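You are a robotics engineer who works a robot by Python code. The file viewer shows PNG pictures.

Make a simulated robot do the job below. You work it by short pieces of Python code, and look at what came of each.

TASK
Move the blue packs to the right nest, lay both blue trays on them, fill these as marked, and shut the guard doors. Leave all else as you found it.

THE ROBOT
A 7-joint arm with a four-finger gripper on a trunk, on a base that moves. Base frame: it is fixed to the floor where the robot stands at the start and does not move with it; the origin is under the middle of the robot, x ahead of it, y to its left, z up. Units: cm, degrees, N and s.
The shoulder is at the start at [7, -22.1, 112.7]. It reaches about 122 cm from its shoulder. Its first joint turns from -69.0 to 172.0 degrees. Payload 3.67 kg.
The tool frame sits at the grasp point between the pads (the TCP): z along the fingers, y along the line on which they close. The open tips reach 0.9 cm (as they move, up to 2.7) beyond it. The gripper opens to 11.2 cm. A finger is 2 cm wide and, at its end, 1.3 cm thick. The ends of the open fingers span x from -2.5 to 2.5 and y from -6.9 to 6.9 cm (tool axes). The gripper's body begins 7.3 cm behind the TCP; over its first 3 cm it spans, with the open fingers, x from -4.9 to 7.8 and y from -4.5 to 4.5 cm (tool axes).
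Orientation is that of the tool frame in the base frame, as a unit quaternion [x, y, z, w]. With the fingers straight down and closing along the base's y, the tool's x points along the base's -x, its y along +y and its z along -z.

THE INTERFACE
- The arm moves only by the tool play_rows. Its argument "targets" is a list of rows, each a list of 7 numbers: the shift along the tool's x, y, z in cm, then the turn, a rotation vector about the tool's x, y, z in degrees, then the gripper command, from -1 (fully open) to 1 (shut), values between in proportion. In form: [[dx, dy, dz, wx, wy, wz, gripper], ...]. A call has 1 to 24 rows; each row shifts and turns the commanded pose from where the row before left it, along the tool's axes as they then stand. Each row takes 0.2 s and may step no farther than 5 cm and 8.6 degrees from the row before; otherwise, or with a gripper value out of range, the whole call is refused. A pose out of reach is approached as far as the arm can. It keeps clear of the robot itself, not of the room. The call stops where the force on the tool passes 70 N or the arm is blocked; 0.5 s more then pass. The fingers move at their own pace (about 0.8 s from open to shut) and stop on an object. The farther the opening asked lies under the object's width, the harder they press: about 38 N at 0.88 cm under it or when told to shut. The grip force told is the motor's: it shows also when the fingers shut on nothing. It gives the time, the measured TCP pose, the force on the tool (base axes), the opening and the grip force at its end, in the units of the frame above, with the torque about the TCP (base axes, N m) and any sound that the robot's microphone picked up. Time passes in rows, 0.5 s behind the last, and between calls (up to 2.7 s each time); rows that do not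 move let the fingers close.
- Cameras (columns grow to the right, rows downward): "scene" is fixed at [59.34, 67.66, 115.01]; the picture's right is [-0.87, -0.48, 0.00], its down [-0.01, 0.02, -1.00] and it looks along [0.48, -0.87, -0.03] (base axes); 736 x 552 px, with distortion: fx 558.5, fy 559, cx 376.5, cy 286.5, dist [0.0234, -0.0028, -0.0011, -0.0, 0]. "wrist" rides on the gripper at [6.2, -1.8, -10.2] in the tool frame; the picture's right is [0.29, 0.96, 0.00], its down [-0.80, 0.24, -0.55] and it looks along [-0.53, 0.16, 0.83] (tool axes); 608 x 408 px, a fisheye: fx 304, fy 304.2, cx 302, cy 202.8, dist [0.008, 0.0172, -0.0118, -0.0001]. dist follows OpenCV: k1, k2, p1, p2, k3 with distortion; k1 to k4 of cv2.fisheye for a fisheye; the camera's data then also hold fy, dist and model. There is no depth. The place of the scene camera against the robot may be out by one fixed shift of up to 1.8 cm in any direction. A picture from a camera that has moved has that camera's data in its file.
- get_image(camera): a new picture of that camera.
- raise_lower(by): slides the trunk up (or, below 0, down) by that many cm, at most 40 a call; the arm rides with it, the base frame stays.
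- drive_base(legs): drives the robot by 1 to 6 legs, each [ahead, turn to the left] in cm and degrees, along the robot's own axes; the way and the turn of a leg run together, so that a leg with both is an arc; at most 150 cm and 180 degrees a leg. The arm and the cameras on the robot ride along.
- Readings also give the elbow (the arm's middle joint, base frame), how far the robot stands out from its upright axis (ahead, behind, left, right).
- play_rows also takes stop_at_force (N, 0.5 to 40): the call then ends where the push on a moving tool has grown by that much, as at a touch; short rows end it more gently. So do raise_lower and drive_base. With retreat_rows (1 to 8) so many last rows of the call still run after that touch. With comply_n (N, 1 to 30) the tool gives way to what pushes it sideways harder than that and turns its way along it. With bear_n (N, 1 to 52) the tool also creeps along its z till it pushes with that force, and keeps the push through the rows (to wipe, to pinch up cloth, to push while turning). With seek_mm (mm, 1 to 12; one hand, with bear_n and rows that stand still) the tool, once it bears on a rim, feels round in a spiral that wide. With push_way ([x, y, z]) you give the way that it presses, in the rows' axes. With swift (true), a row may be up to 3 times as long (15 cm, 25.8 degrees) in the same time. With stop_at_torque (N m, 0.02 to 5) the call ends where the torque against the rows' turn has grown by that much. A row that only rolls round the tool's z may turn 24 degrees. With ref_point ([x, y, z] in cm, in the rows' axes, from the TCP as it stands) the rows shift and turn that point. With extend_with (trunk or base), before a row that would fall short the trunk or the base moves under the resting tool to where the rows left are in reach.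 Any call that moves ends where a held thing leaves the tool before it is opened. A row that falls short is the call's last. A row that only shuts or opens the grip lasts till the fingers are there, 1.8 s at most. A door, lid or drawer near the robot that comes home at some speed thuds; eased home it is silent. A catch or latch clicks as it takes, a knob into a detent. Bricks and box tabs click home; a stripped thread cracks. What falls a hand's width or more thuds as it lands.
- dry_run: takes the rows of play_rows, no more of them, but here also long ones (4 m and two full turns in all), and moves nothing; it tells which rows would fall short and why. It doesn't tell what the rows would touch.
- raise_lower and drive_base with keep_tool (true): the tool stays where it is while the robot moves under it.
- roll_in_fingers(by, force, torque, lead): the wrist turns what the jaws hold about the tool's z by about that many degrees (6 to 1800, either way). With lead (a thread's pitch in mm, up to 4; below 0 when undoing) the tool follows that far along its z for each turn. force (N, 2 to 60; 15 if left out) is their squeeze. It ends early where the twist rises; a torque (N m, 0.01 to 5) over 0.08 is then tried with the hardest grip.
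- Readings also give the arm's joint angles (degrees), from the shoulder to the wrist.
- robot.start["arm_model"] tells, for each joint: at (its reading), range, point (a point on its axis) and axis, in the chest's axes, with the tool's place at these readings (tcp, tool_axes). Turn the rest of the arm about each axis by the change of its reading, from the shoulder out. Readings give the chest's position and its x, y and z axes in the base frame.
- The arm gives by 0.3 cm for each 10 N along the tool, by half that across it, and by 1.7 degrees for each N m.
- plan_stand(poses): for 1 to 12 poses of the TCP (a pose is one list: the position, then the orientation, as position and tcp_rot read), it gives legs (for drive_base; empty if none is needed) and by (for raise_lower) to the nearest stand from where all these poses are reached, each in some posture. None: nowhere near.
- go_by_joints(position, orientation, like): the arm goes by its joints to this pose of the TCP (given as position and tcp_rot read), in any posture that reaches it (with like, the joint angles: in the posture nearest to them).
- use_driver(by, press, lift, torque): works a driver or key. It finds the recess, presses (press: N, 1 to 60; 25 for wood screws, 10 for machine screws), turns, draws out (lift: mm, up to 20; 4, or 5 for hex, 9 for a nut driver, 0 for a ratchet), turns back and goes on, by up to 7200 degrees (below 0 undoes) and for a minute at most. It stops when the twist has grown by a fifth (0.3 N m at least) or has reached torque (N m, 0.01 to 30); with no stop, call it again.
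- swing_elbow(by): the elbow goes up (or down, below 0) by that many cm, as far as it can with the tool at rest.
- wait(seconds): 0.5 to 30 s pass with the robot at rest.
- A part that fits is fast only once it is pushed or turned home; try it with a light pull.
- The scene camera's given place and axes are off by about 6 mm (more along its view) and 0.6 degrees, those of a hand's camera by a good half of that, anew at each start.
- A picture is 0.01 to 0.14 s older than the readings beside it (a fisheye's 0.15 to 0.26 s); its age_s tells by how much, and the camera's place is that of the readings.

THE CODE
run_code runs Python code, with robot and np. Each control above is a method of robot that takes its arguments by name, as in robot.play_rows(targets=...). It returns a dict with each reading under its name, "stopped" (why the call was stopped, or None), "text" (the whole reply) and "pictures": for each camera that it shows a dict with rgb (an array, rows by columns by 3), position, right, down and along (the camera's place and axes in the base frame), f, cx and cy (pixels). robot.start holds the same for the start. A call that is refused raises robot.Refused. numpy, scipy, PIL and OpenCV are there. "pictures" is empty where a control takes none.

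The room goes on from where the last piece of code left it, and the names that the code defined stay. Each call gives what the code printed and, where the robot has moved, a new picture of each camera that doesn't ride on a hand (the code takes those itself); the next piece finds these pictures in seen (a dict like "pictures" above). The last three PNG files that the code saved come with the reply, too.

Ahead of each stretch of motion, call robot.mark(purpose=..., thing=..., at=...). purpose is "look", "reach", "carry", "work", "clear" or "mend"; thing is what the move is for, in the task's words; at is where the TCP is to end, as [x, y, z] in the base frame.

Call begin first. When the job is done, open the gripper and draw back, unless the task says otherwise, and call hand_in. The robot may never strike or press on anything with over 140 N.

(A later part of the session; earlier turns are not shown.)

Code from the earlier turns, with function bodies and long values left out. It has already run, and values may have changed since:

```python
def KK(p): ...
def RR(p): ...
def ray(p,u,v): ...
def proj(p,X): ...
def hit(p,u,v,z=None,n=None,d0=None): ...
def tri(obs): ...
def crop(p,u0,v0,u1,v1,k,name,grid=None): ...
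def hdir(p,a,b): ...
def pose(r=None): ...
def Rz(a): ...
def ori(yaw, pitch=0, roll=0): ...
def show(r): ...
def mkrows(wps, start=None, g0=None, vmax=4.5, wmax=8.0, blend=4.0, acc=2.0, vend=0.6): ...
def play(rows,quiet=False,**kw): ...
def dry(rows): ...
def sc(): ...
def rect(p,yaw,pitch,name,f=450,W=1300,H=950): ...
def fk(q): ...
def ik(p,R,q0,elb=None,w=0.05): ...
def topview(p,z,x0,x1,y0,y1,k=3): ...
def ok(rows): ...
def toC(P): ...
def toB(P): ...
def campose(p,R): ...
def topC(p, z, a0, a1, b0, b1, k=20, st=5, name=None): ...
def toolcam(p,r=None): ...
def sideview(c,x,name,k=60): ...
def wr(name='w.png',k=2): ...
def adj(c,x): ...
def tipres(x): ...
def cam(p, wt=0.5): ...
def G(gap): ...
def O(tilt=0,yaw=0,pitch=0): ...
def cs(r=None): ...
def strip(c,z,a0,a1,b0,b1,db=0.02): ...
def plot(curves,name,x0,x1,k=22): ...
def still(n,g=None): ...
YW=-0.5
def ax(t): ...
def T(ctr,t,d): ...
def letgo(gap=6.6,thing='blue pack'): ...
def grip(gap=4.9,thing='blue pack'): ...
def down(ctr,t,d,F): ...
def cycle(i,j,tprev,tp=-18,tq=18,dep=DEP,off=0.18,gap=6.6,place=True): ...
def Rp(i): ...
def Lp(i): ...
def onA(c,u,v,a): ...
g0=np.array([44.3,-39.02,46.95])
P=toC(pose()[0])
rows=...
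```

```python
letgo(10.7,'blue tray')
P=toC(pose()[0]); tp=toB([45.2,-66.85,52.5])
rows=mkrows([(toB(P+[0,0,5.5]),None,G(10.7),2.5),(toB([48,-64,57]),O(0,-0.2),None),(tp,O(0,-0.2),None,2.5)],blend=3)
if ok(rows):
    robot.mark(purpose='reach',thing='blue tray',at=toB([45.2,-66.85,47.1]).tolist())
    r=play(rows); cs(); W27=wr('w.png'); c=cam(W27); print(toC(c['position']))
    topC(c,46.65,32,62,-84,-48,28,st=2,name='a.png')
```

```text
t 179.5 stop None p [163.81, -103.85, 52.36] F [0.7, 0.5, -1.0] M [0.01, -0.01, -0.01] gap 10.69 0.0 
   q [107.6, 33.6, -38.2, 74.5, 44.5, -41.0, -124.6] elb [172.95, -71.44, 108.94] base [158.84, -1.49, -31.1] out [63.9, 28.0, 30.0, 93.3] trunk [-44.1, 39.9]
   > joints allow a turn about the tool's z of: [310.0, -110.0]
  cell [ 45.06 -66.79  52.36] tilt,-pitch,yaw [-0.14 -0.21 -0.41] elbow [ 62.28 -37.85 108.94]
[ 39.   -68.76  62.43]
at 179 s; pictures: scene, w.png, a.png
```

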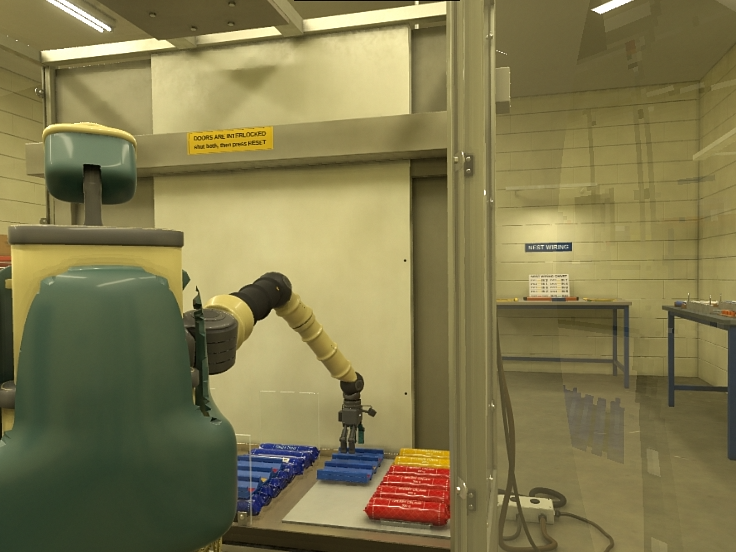

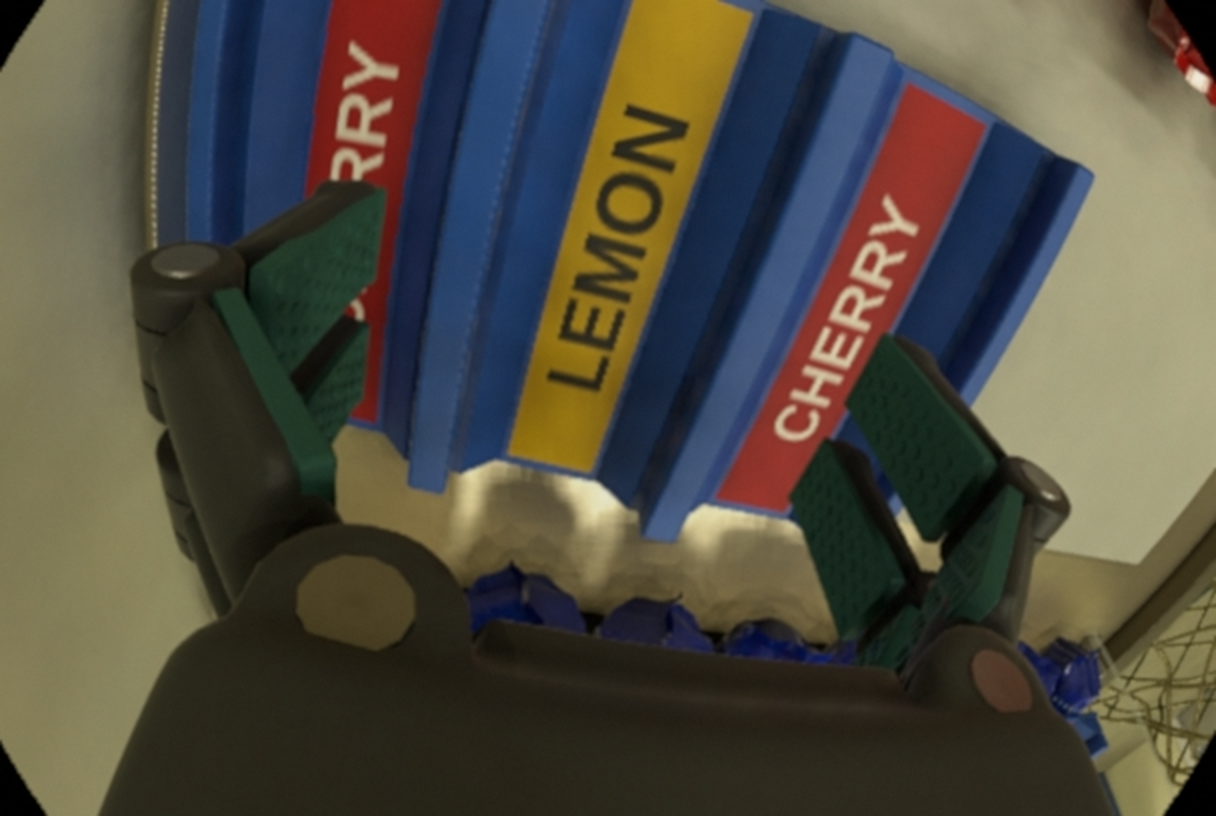

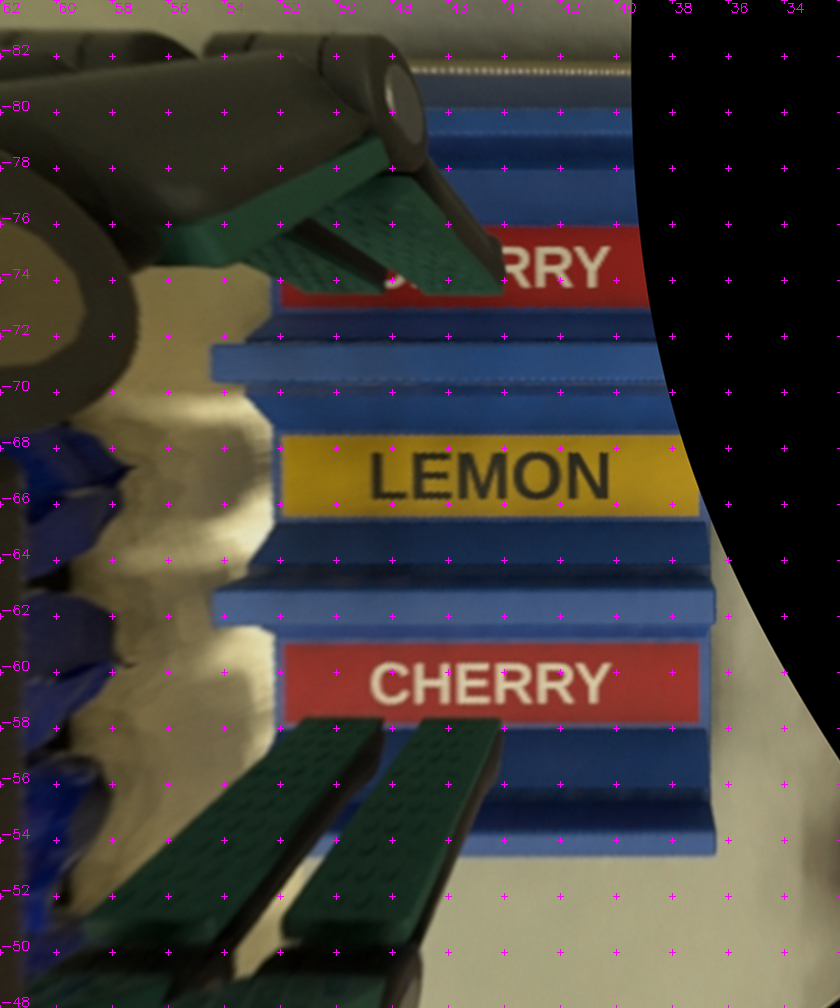

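```python
g1=np.array([45.42,-66.72,47.1])
r=play(mkrows([(toB(g1+[0,0,1.6]),O(0,0.1),G(10.7),2.0),(toB(g1),O(0,0.1),G(10.7),0.5)],blend=0,vend=0.4),stop_at_force=5); cs()
r=play([[0,0,0,0,0,0,G(9.0)]]); cs(); W28=wr('w.png')
if 9.6<r['finger_gap']<10.2:
    P=toC(pose()[0])
    rows=mkrows([(toB(P+[0,0,2]),None,None,1.0),(toB([46,-62.7,57]),O(0,YW),None,2.5),(toB([70,-62.7,57.3]),O(0,YW),None,3.5),(toB([73.2,-62.8,55.6]),O(0,YW),None,2.0)],blend=2.0,acc=1.0)
    if ok(rows):
        robot.mark(purpose='carry',thing='blue tray',at=toB([73.2,-62.6,52.3]).tolist())
        r=play(rows); cs(); W29=wr('w2.png'); c=cam(W29); print(toC(c['position']))
        crop(sc(),220,410,340,520,9,'a.png',10)
```

```text
t 182.2 stop None p [164.23, -103.87, 47.0] F [-0.1, -0.4, 0.5] M [-0.03, 0.02, -0.02] gap 10.69 0.1 
   q [101.8, 34.7, -34.6, 70.8, 46.2, -39.8, -125.0] elb [172.65, -72.22, 104.6] base [158.84, -1.49, -31.1] out [64.3, 28.0, 30.0, 93.1] trunk [-44.1, 39.9]
   > joints allow a turn about the tool's z of: [310.0, -110.0]
  cell [ 45.46 -66.92  47.  ] tilt,-pitch,yaw [-0.13 -0.1   0.06] elbow [ 61.78 -38.52 104.6 ]
t 182.7 stop None p [164.25, -103.84, 47.48] F [0.9, 1.3, 5.9] M [0.03, 0.18, -0.04] gap 9.91 34.3 
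   q [102.0, 34.6, -34.8, 71.0, 46.1, -39.9, -125.0] elb [172.82, -71.93, 104.77] base [158.84, -1.49, -31.1] out [63.9, 28.0, 30.0, 93.1] trunk [-44.1, 39.9]
   > mean force: [0.27, 1.15, 4.0]
   > joints allow a turn about the tool's z of: [310.0, -110.0]
  cell [ 45.49 -66.89  47.48] tilt,-pitch,yaw [-0.02 -0.11  0.06] elbow [ 62.02 -38.29 104.77]
t 186.4 stop None p [190.03, -92.45, 55.23] F [0.4, -0.2, -2.2] M [0.03, -0.02, 0.0] gap 9.91 33.9 
   q [108.4, 10.8, -34.4, 81.4, 48.8, -40.5, -108.3] elb [189.43, -59.66, 112.58] base [158.84, -1.49, -31.1] out [80.2, 28.0, 30.0, 70.1] trunk [-44.1, 39.9]
   > joints allow a turn about the tool's z of: [290.0, -130.0]
  cell [ 73.34 -62.56  55.23] tilt,-pitch,yaw [ 0.1  -0.13 -0.41] elbow [ 81.24 -30.73 112.58]
[ 67.25 -64.6   65.26]
at 186 s; pictures: scene, w.png, w2.png, a.png
```

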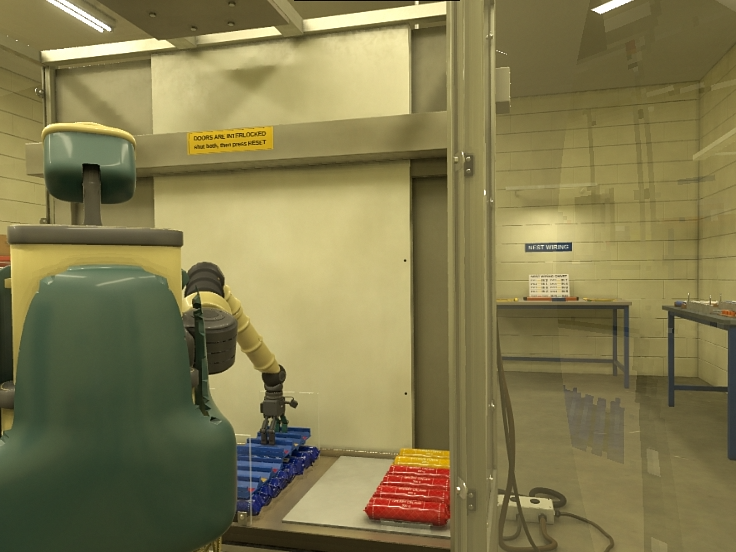

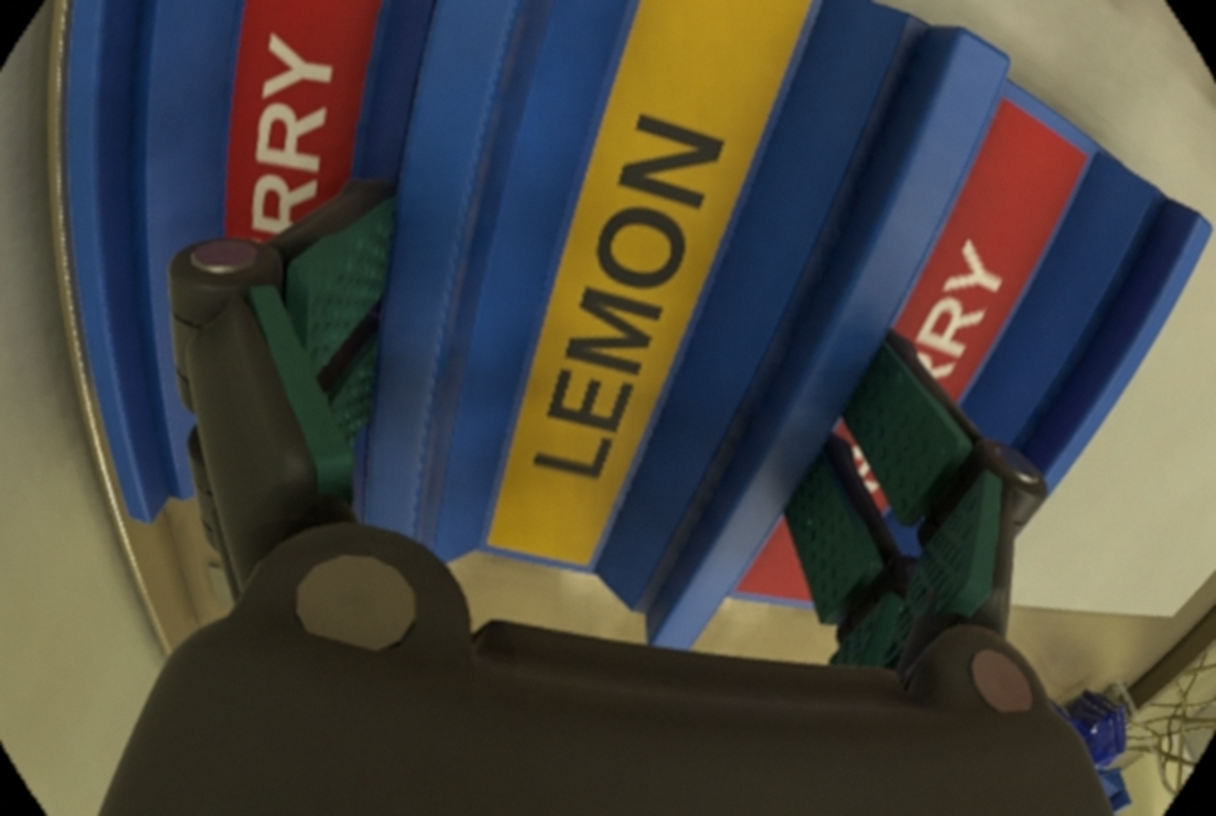

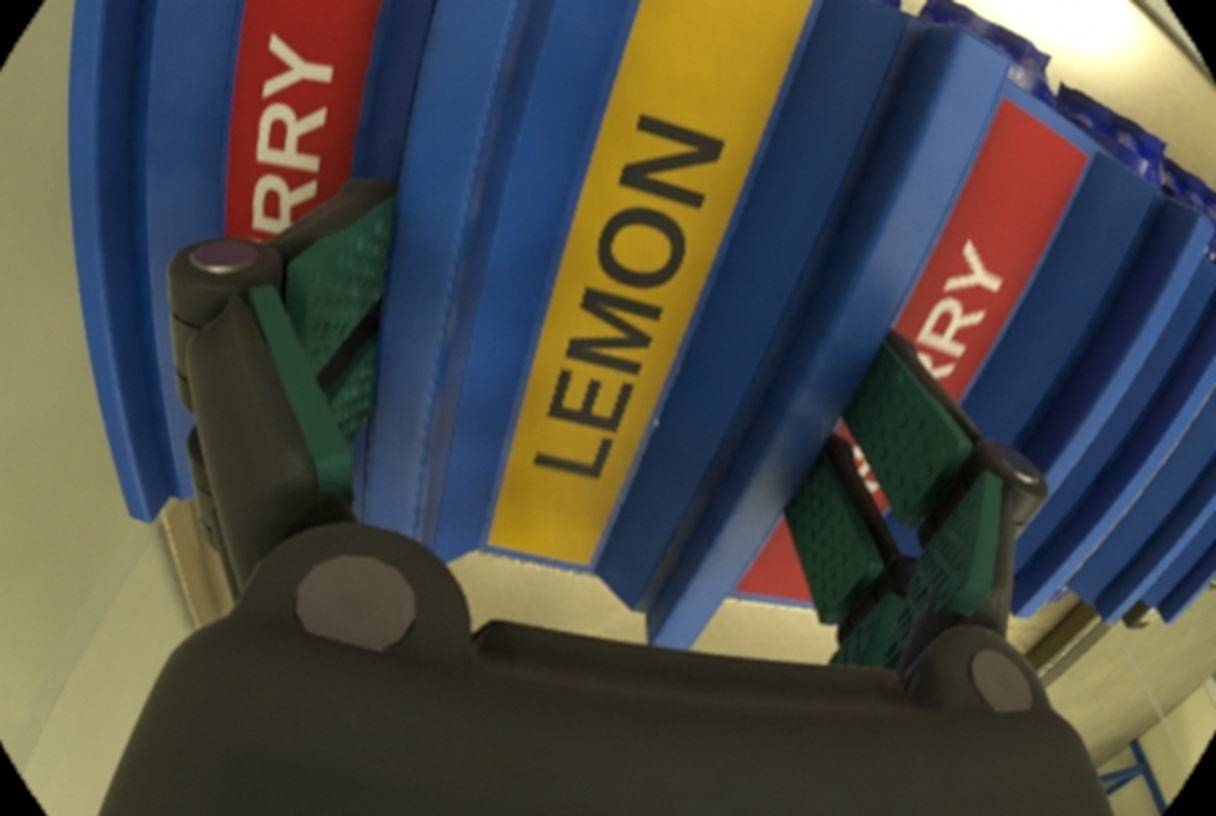

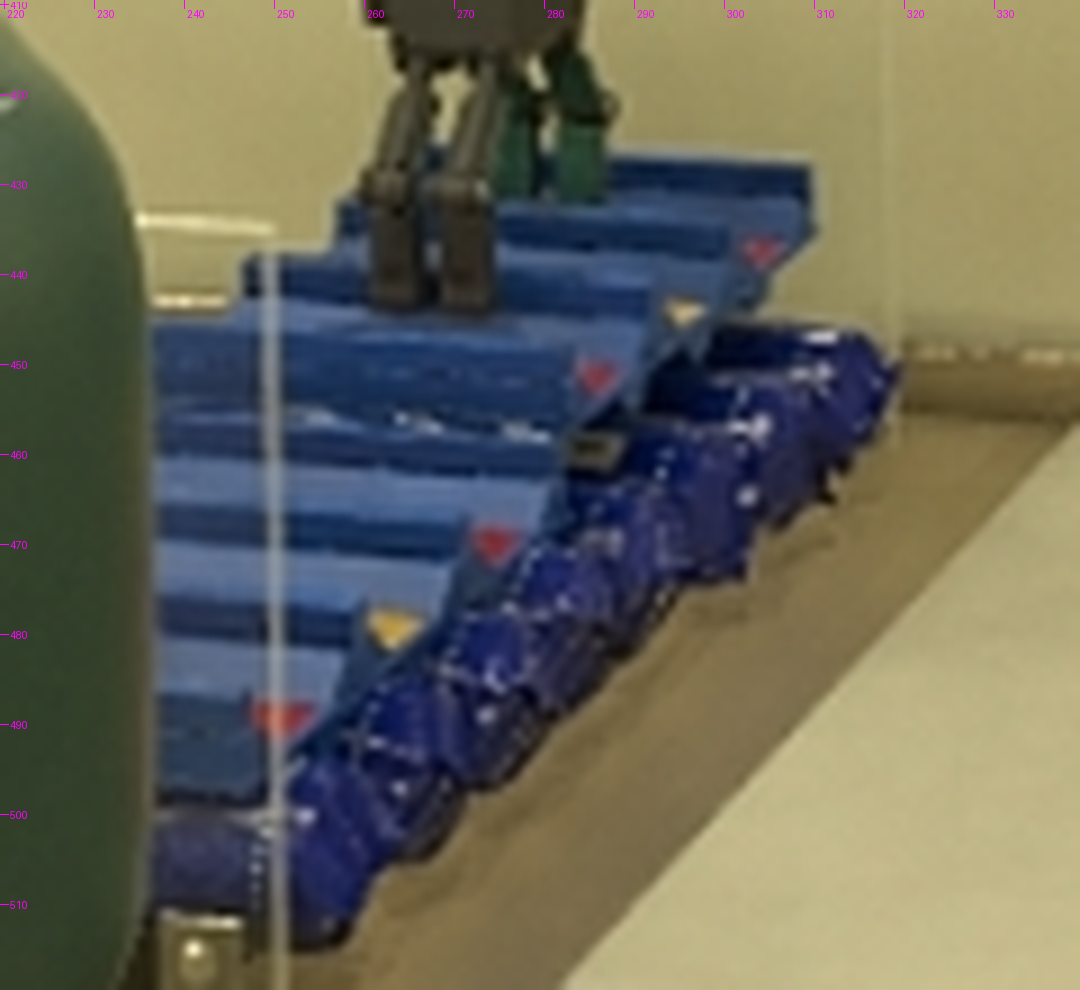

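```python
r=play(mkrows([(toB([73.3,-62.75,54.8]),O(0,YW),None,0.5),(toB([73.3,-62.7,53.2]),O(0,YW),None,0.5),(toB([73.3,-62.55,51.7]),O(0,YW),None,0.4)],blend=0,vend=0.4),stop_at_force=5); cs(); W30=wr('w.png')
crop(sc(),220,410,340,520,9,'a.png',10)
```

```text
t 188.5 stop stopped in row 8: the force on the tool changed by as much as was asked; the commanded pose now lies on the row's line, as far along as the tool got p [189.9, -92.62, 52.23] F [-0.1, -0.2, -0.4] M [0.2, -0.11, -0.02] gap 9.91 33.9 
   q [106.0, 11.5, -33.4, 80.0, 49.5, -38.9, -108.5] elb [189.52, -60.32, 109.98] base [158.84, -1.49, -31.1] out [80.2, 28.0, 30.0, 70.1] trunk [-44.0, 40.0]
   > joints allow a turn about the tool's z of: [290.0, -130.0]
   > stopped in row 8: the force on the tool changed by as much as was asked; the commanded pose now lies on the row's line, as far along as the tool got
  cell [ 73.17 -62.69  52.23] tilt,-pitch,yaw [-0.33  0.16 -0.52] elbow [ 81.16 -31.4  109.98]
at 189 s; pictures: scene, w.png, a.png
```

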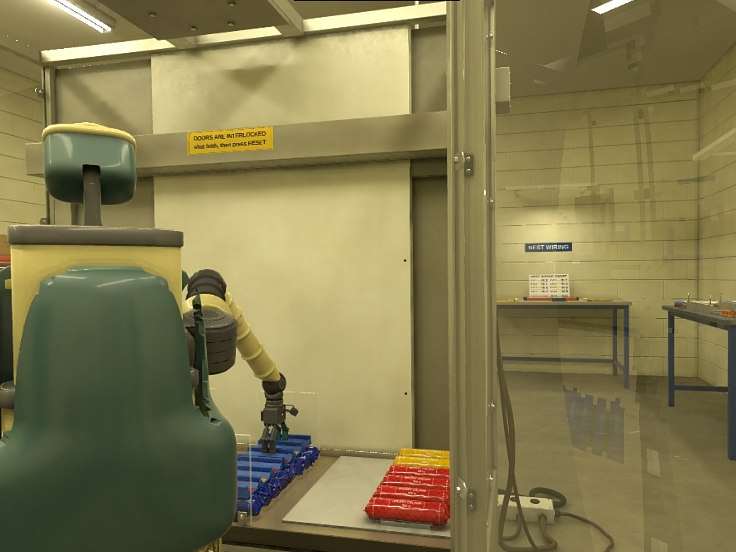

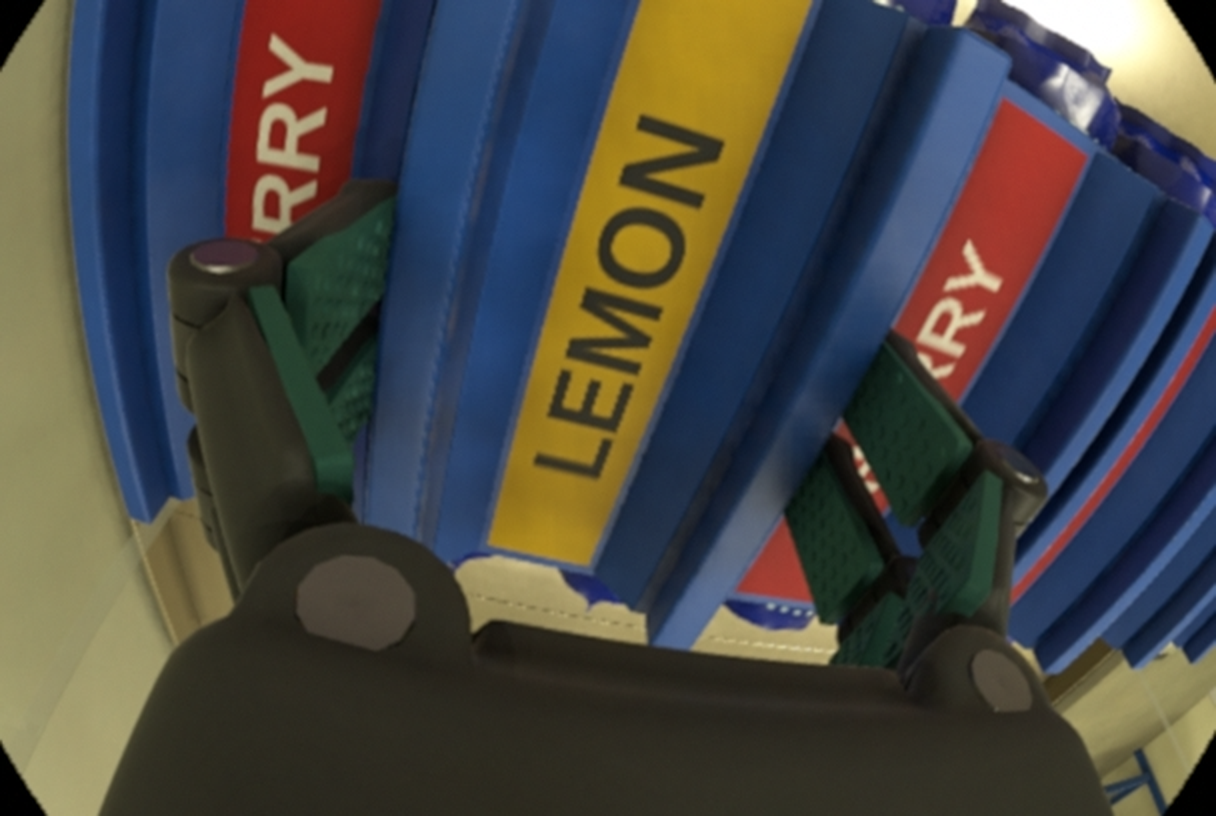

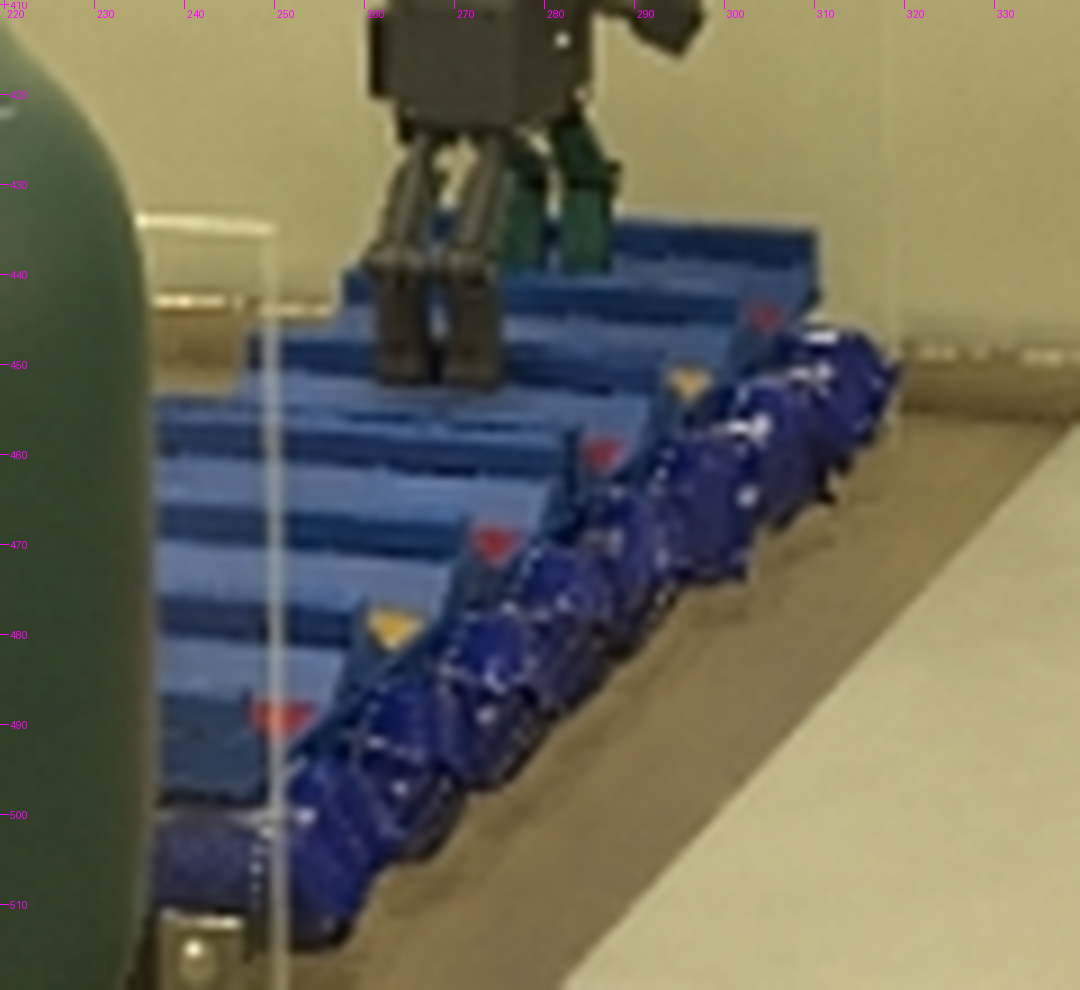

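```python
letgo(10.7,'blue tray')
P=toC(pose()[0]); tp=toB([25,-52,67]); o=O(0,YW,-15)
c=campose(tp,o); print({k:proj(c,toB(v))[0].round().tolist() for k,v in {'FL':[31,-30,46],'FR':[8,-30,46],'BL':[31,-74,46],'BR':[8,-74,46]}.items()})
rows=mkrows([(toB(P+[0,0,6]),None,G(10.7),2.5),(toB([58,-59,64]),O(0,YW,-5),-1),(tp,o,-1)],blend=4)
if ok(rows):
    robot.mark(purpose='reach',thing='red pack',at=tp.tolist())
    r=play(rows); cs(); W31=wr('w.png'); c=cam(W31); print(toC(c['position']))
    topC(c,46,-2,50,-84,-20,17,st=2,name='a.png')
```

```text
{'FL': [438.0, 229.0], 'FR': [494.0, 62.0], 'BL': [97.0, 146.0], 'BR': [142.0, -43.0]}
t 192.7 stop None p [140.82, -94.8, 67.13] F [0.2, -0.6, 0.4] M [-0.02, 0.01, -0.01] gap 11.15 0.0 
   q [127.3, 32.1, -59.3, 99.2, 37.0, -28.9, -136.9] elb [167.33, -67.79, 123.57] base [158.84, -1.49, -31.1] out [50.7, 28.0, 30.0, 96.1] trunk [-44.0, 40.0]
   > joints allow a turn about the tool's z of: [330.0, -110.0]
  cell [ 25.2  -52.1   67.13] tilt,-pitch,yaw [ 0.15 14.8  -0.5 ] elbow [ 57.79 -32.87 123.57]
[ 21.89 -54.14  78.45]
at 193 s; pictures: scene, w.png, a.png
```

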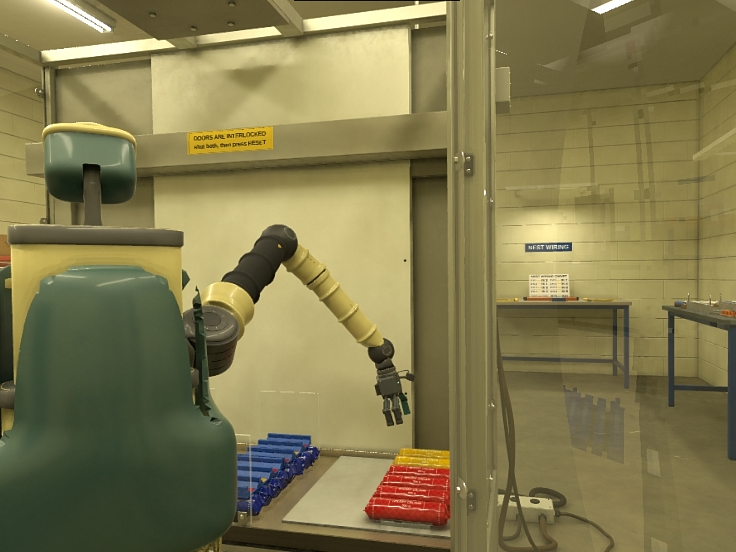

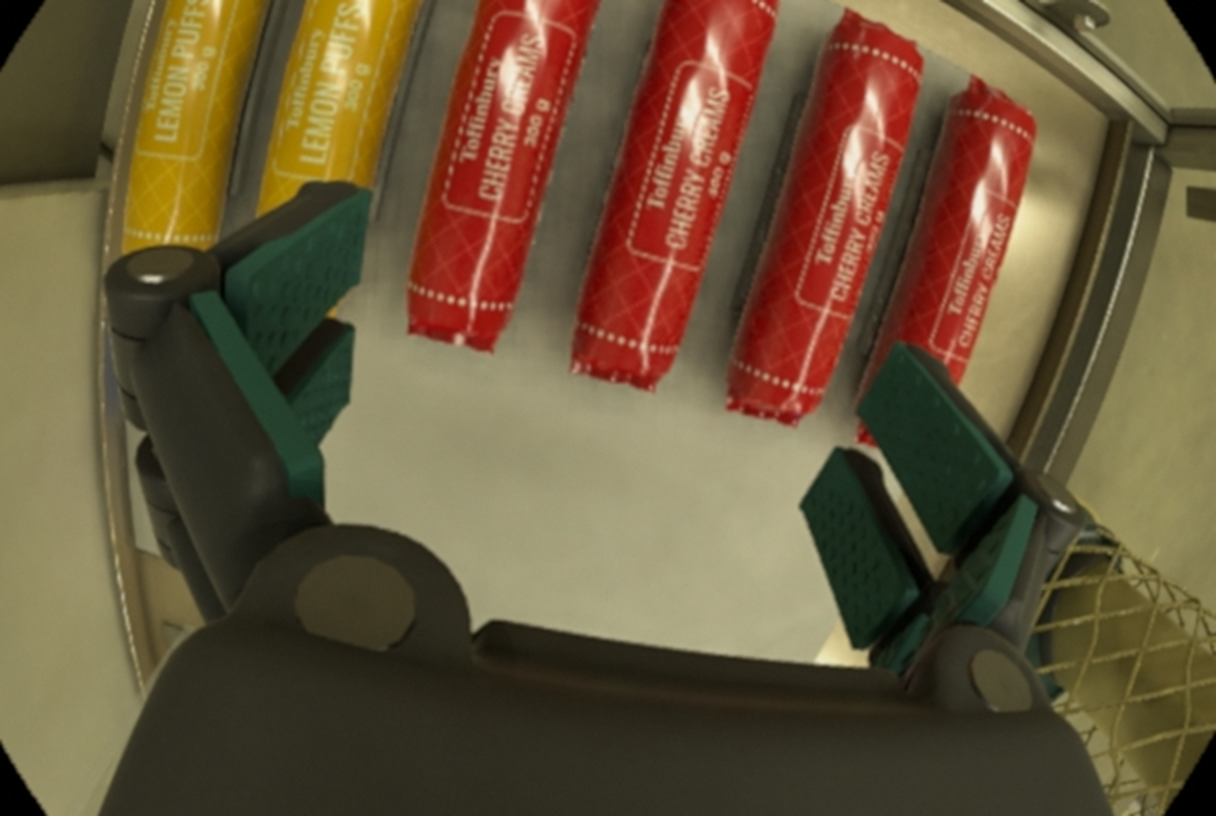

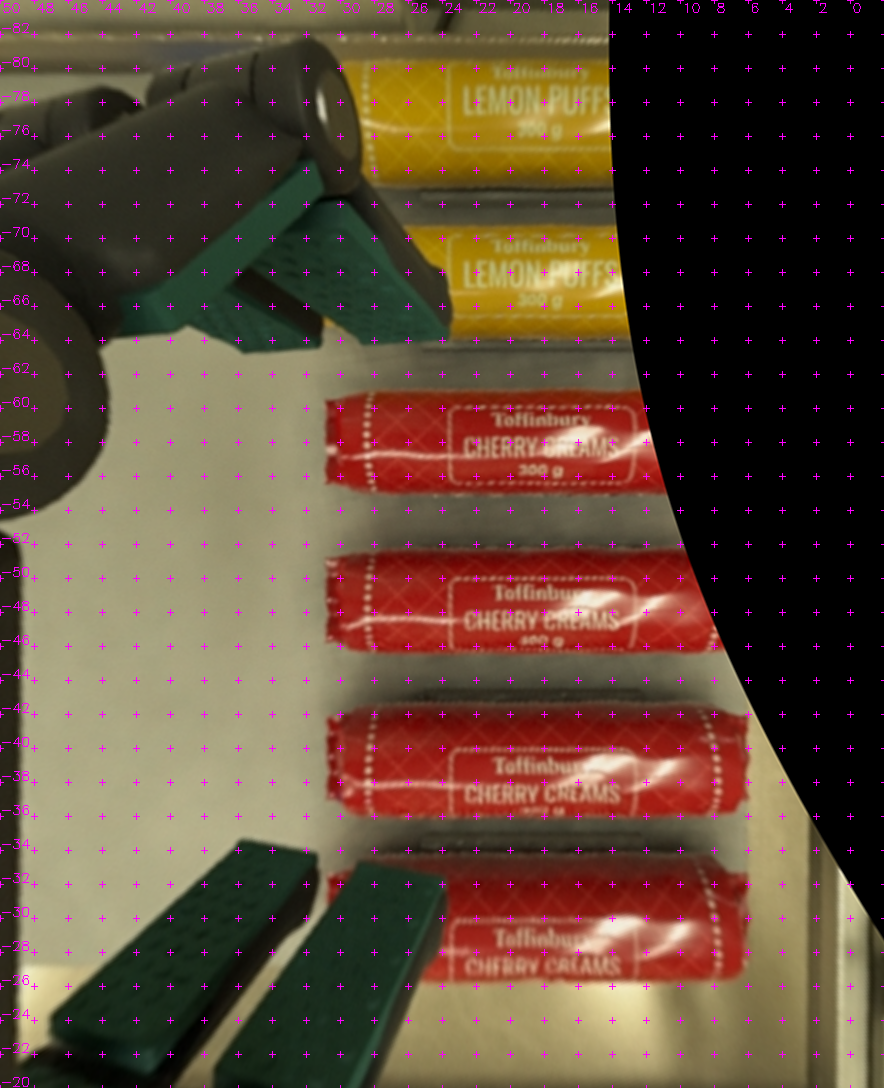

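```python
tp=toB([18.4,-58.05,54])
rows=mkrows([(toB([19,-57.7,58]),O(0,YW,-1),G(7.6)),(tp,O(0,YW),G(7.4),2.5)],blend=2)
if ok(rows):
    robot.mark(purpose='reach',thing='red pack',at=toB([18.4,-58.05,48.6]).tolist())
    r=play(rows); cs(); W32=wr('w.png'); c32=cam(W32); print(toC(c32['position']))
    topC(c32,46,4,36,-84,-40,24,st=2,name='a.png')
    plot([strip(cam(W31),46,26,27.5,-84,-24),strip(c32,46,25,27,-84,-24),strip(c32,46,13,15,-84,-24)],'b.png',-84,-24)
```

```text
t 195.8 stop None p [135.83, -102.48, 53.72] F [-0.1, -0.6, 0.1] M [-0.03, 0.03, -0.02] gap 7.39 0.0 
   q [123.7, 52.2, -50.4, 79.2, 36.0, -36.3, -140.4] elb [153.92, -74.24, 113.68] base [158.84, -1.49, -31.1] out [41.5, 28.0, 30.1, 106.5] trunk [-44.0, 40.0]
   > joints allow a turn about the tool's z of: [330.0, -80.0]
  cell [ 18.39 -58.22  53.72] tilt,-pitch,yaw [-0.16  0.6  -0.64] elbow [ 43.17 -35.63 113.68]
[ 12.4  -60.23  63.9 ]
at 196 s; pictures: scene, w.png, a.png, b.png
```

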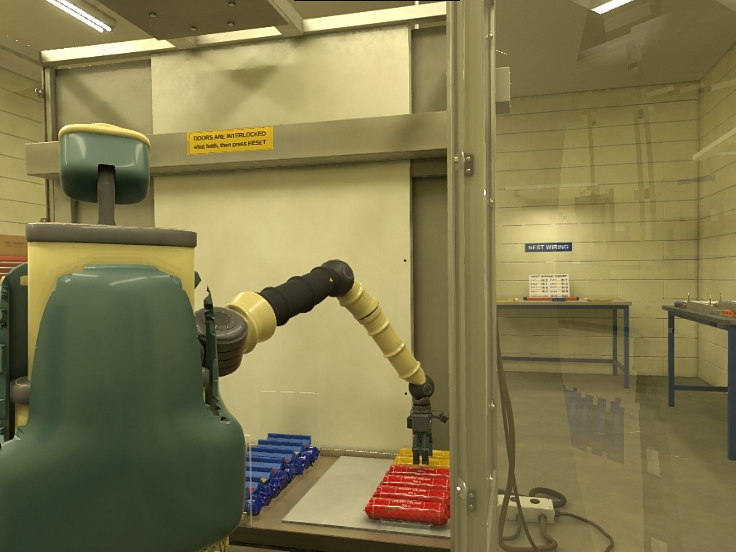

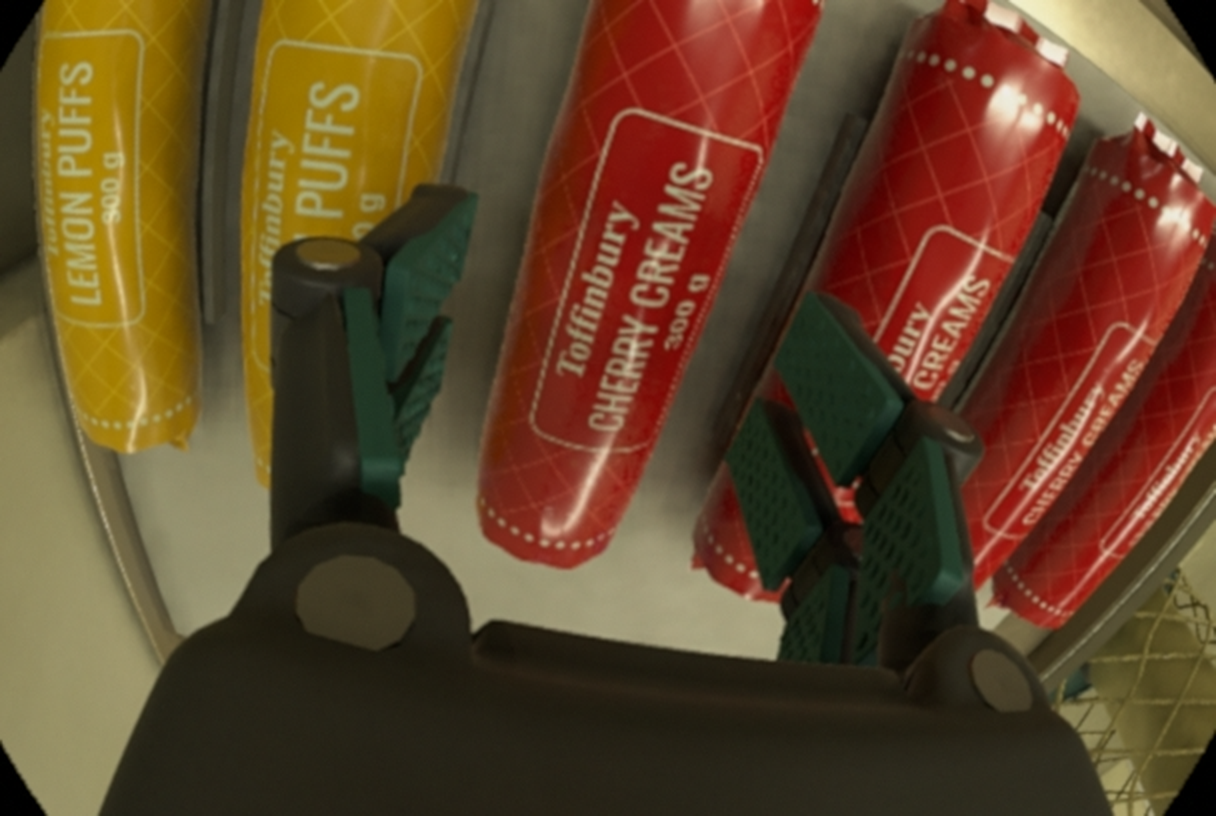

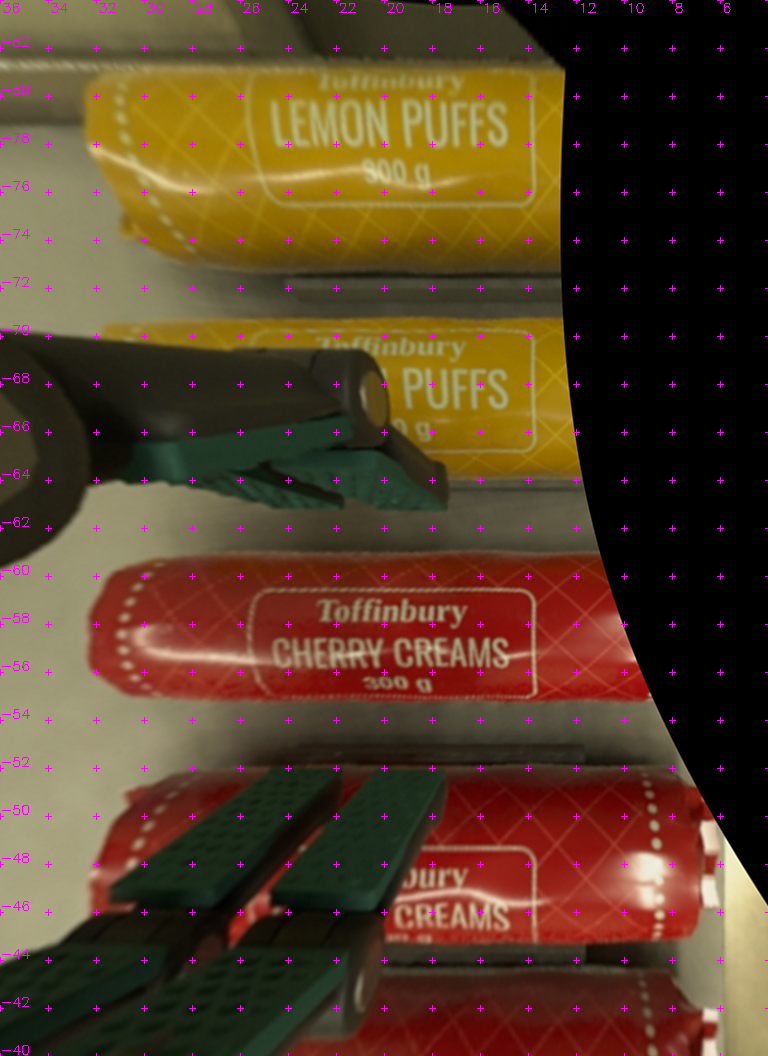

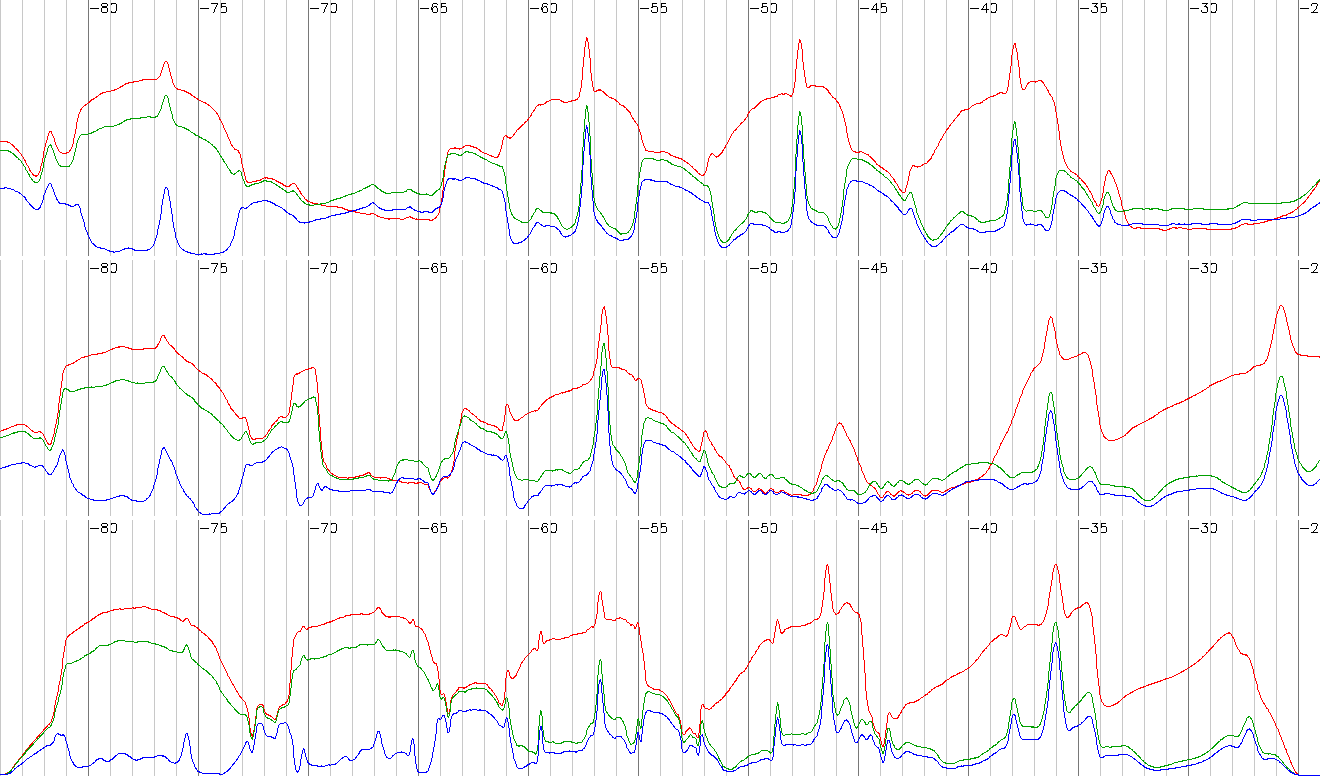

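```python
SRC=[np.array([18.45,-30.28-9.24*i,46.0]) for i in range(6)]
POC=[np.array([73.25,b,52.2]) for b in (-27.35,-35.82,-44.3,-54.17,-62.65,-71.13)]
D2=2.5
cg=SRC[3]
r=play(mkrows([(T(cg,0,D2+1.2),O(0,YW),G(7.4),2.0),(T(cg,0,D2),O(0,YW),G(7.4),0.7)],blend=0,vend=0.4)); cs()
r=play([[0,0,0,0,0,0,G(4.9)]],quiet=True); print('grip',r['finger_gap'],r['finger_force'],r['wrist_force']); wr('w.png')
if r['finger_gap']>5.7:
    cq=POC[5]; tq=-8
    rows=mkrows([(toB([18.6,-58.1,54.5]),None,None,2.5),(toB([30,-61,60]),O(-2,YW),None),(toB([56,-69.5,61]),O(tq,YW),None),(toB([70,-70,60.5]),O(tq,YW),None),(T(cq,tq,4.6),O(tq,YW),None,2.0)],blend=2.5,acc=1.5)
    if ok(rows):
        robot.mark(purpose='carry',thing='red pack',at=T(cq,tq,D2).tolist())
        r=play(rows); cs()
        r,dd=down(cq,tq,D2-0.5,4); cs(); W33=wr('w2.png')
```

```text
t 198.0 stop None p [135.69, -102.15, 48.89] F [-0.1, -0.6, 0.6] M [0.0, 0.0, 0.0] gap 7.39 0.1 
   q [119.3, 55.1, -45.2, 77.2, 35.8, -34.1, -140.9] elb [152.56, -74.76, 110.4] base [158.84, -1.49, -31.1] out [40.9, 28.0, 30.1, 106.4] trunk [-44.0, 40.0]
   > joints allow a turn about the tool's z of: [330.0, -80.0]
  cell [ 18.34 -57.87  48.89] tilt,-pitch,yaw [-0.01 -0.11 -0.18] elbow [ 41.72 -35.78 110.4 ]
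grip 6.12 37.8 [-1.4, 0.4, 0.7]
t 203.6 stop None p [192.01, -100.12, 56.71] F [0.1, 0.4, -2.7] M [0.01, 0.03, 0.0] gap 6.12 37.4 
   q [107.2, 14.3, -33.8, 72.8, 45.0, -36.9, -104.5] elb [187.52, -61.61, 111.15] base [158.84, -1.49, -31.1] out [84.3, 28.0, 30.0, 74.5] trunk [-44.0, 40.0]
   > joints allow a turn about the tool's z of: [290.0, -130.0]
  cell [ 73.26 -70.48  56.71] tilt,-pitch,yaw [-7.85  0.07 -0.5 ] elbow [ 78.89 -32.12 111.15]
t 204.9 stop stopped in row 3: the force on the tool changed by as much as was asked; the commanded pose now lies on the row's line, as far along as the tool got p [192.0, -100.22, 55.44] F [-0.3, -0.3, -2.0] M [0.01, -0.01, 0.03] gap 6.12 38.0 
   q [105.8, 14.6, -33.5, 71.8, 46.0, -36.6, -104.9] elb [187.53, -61.78, 109.83] base [158.84, -1.49, -31.1] out [84.3, 28.0, 30.0, 74.7] trunk [-44.1, 39.9]
   > joints allow a turn about the tool's z of: [290.0, -130.0]
   > stopped in row 3: the force on the tool changed by as much as was asked; the commanded pose now lies on the row's line, as far along as the tool got
depth 3.29 F [-0.3, -0.3, -2.0] q [105.8, 14.6, -33.5, 71.8, 46.0, -36.6, -104.9]
  cell [ 73.23 -70.58  55.44] tilt,-pitch,yaw [-7.77 -0.17 -0.6 ] elbow [ 78.86 -32.29 109.83]
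at 205 s; pictures: scene, w.png, w2.png
```

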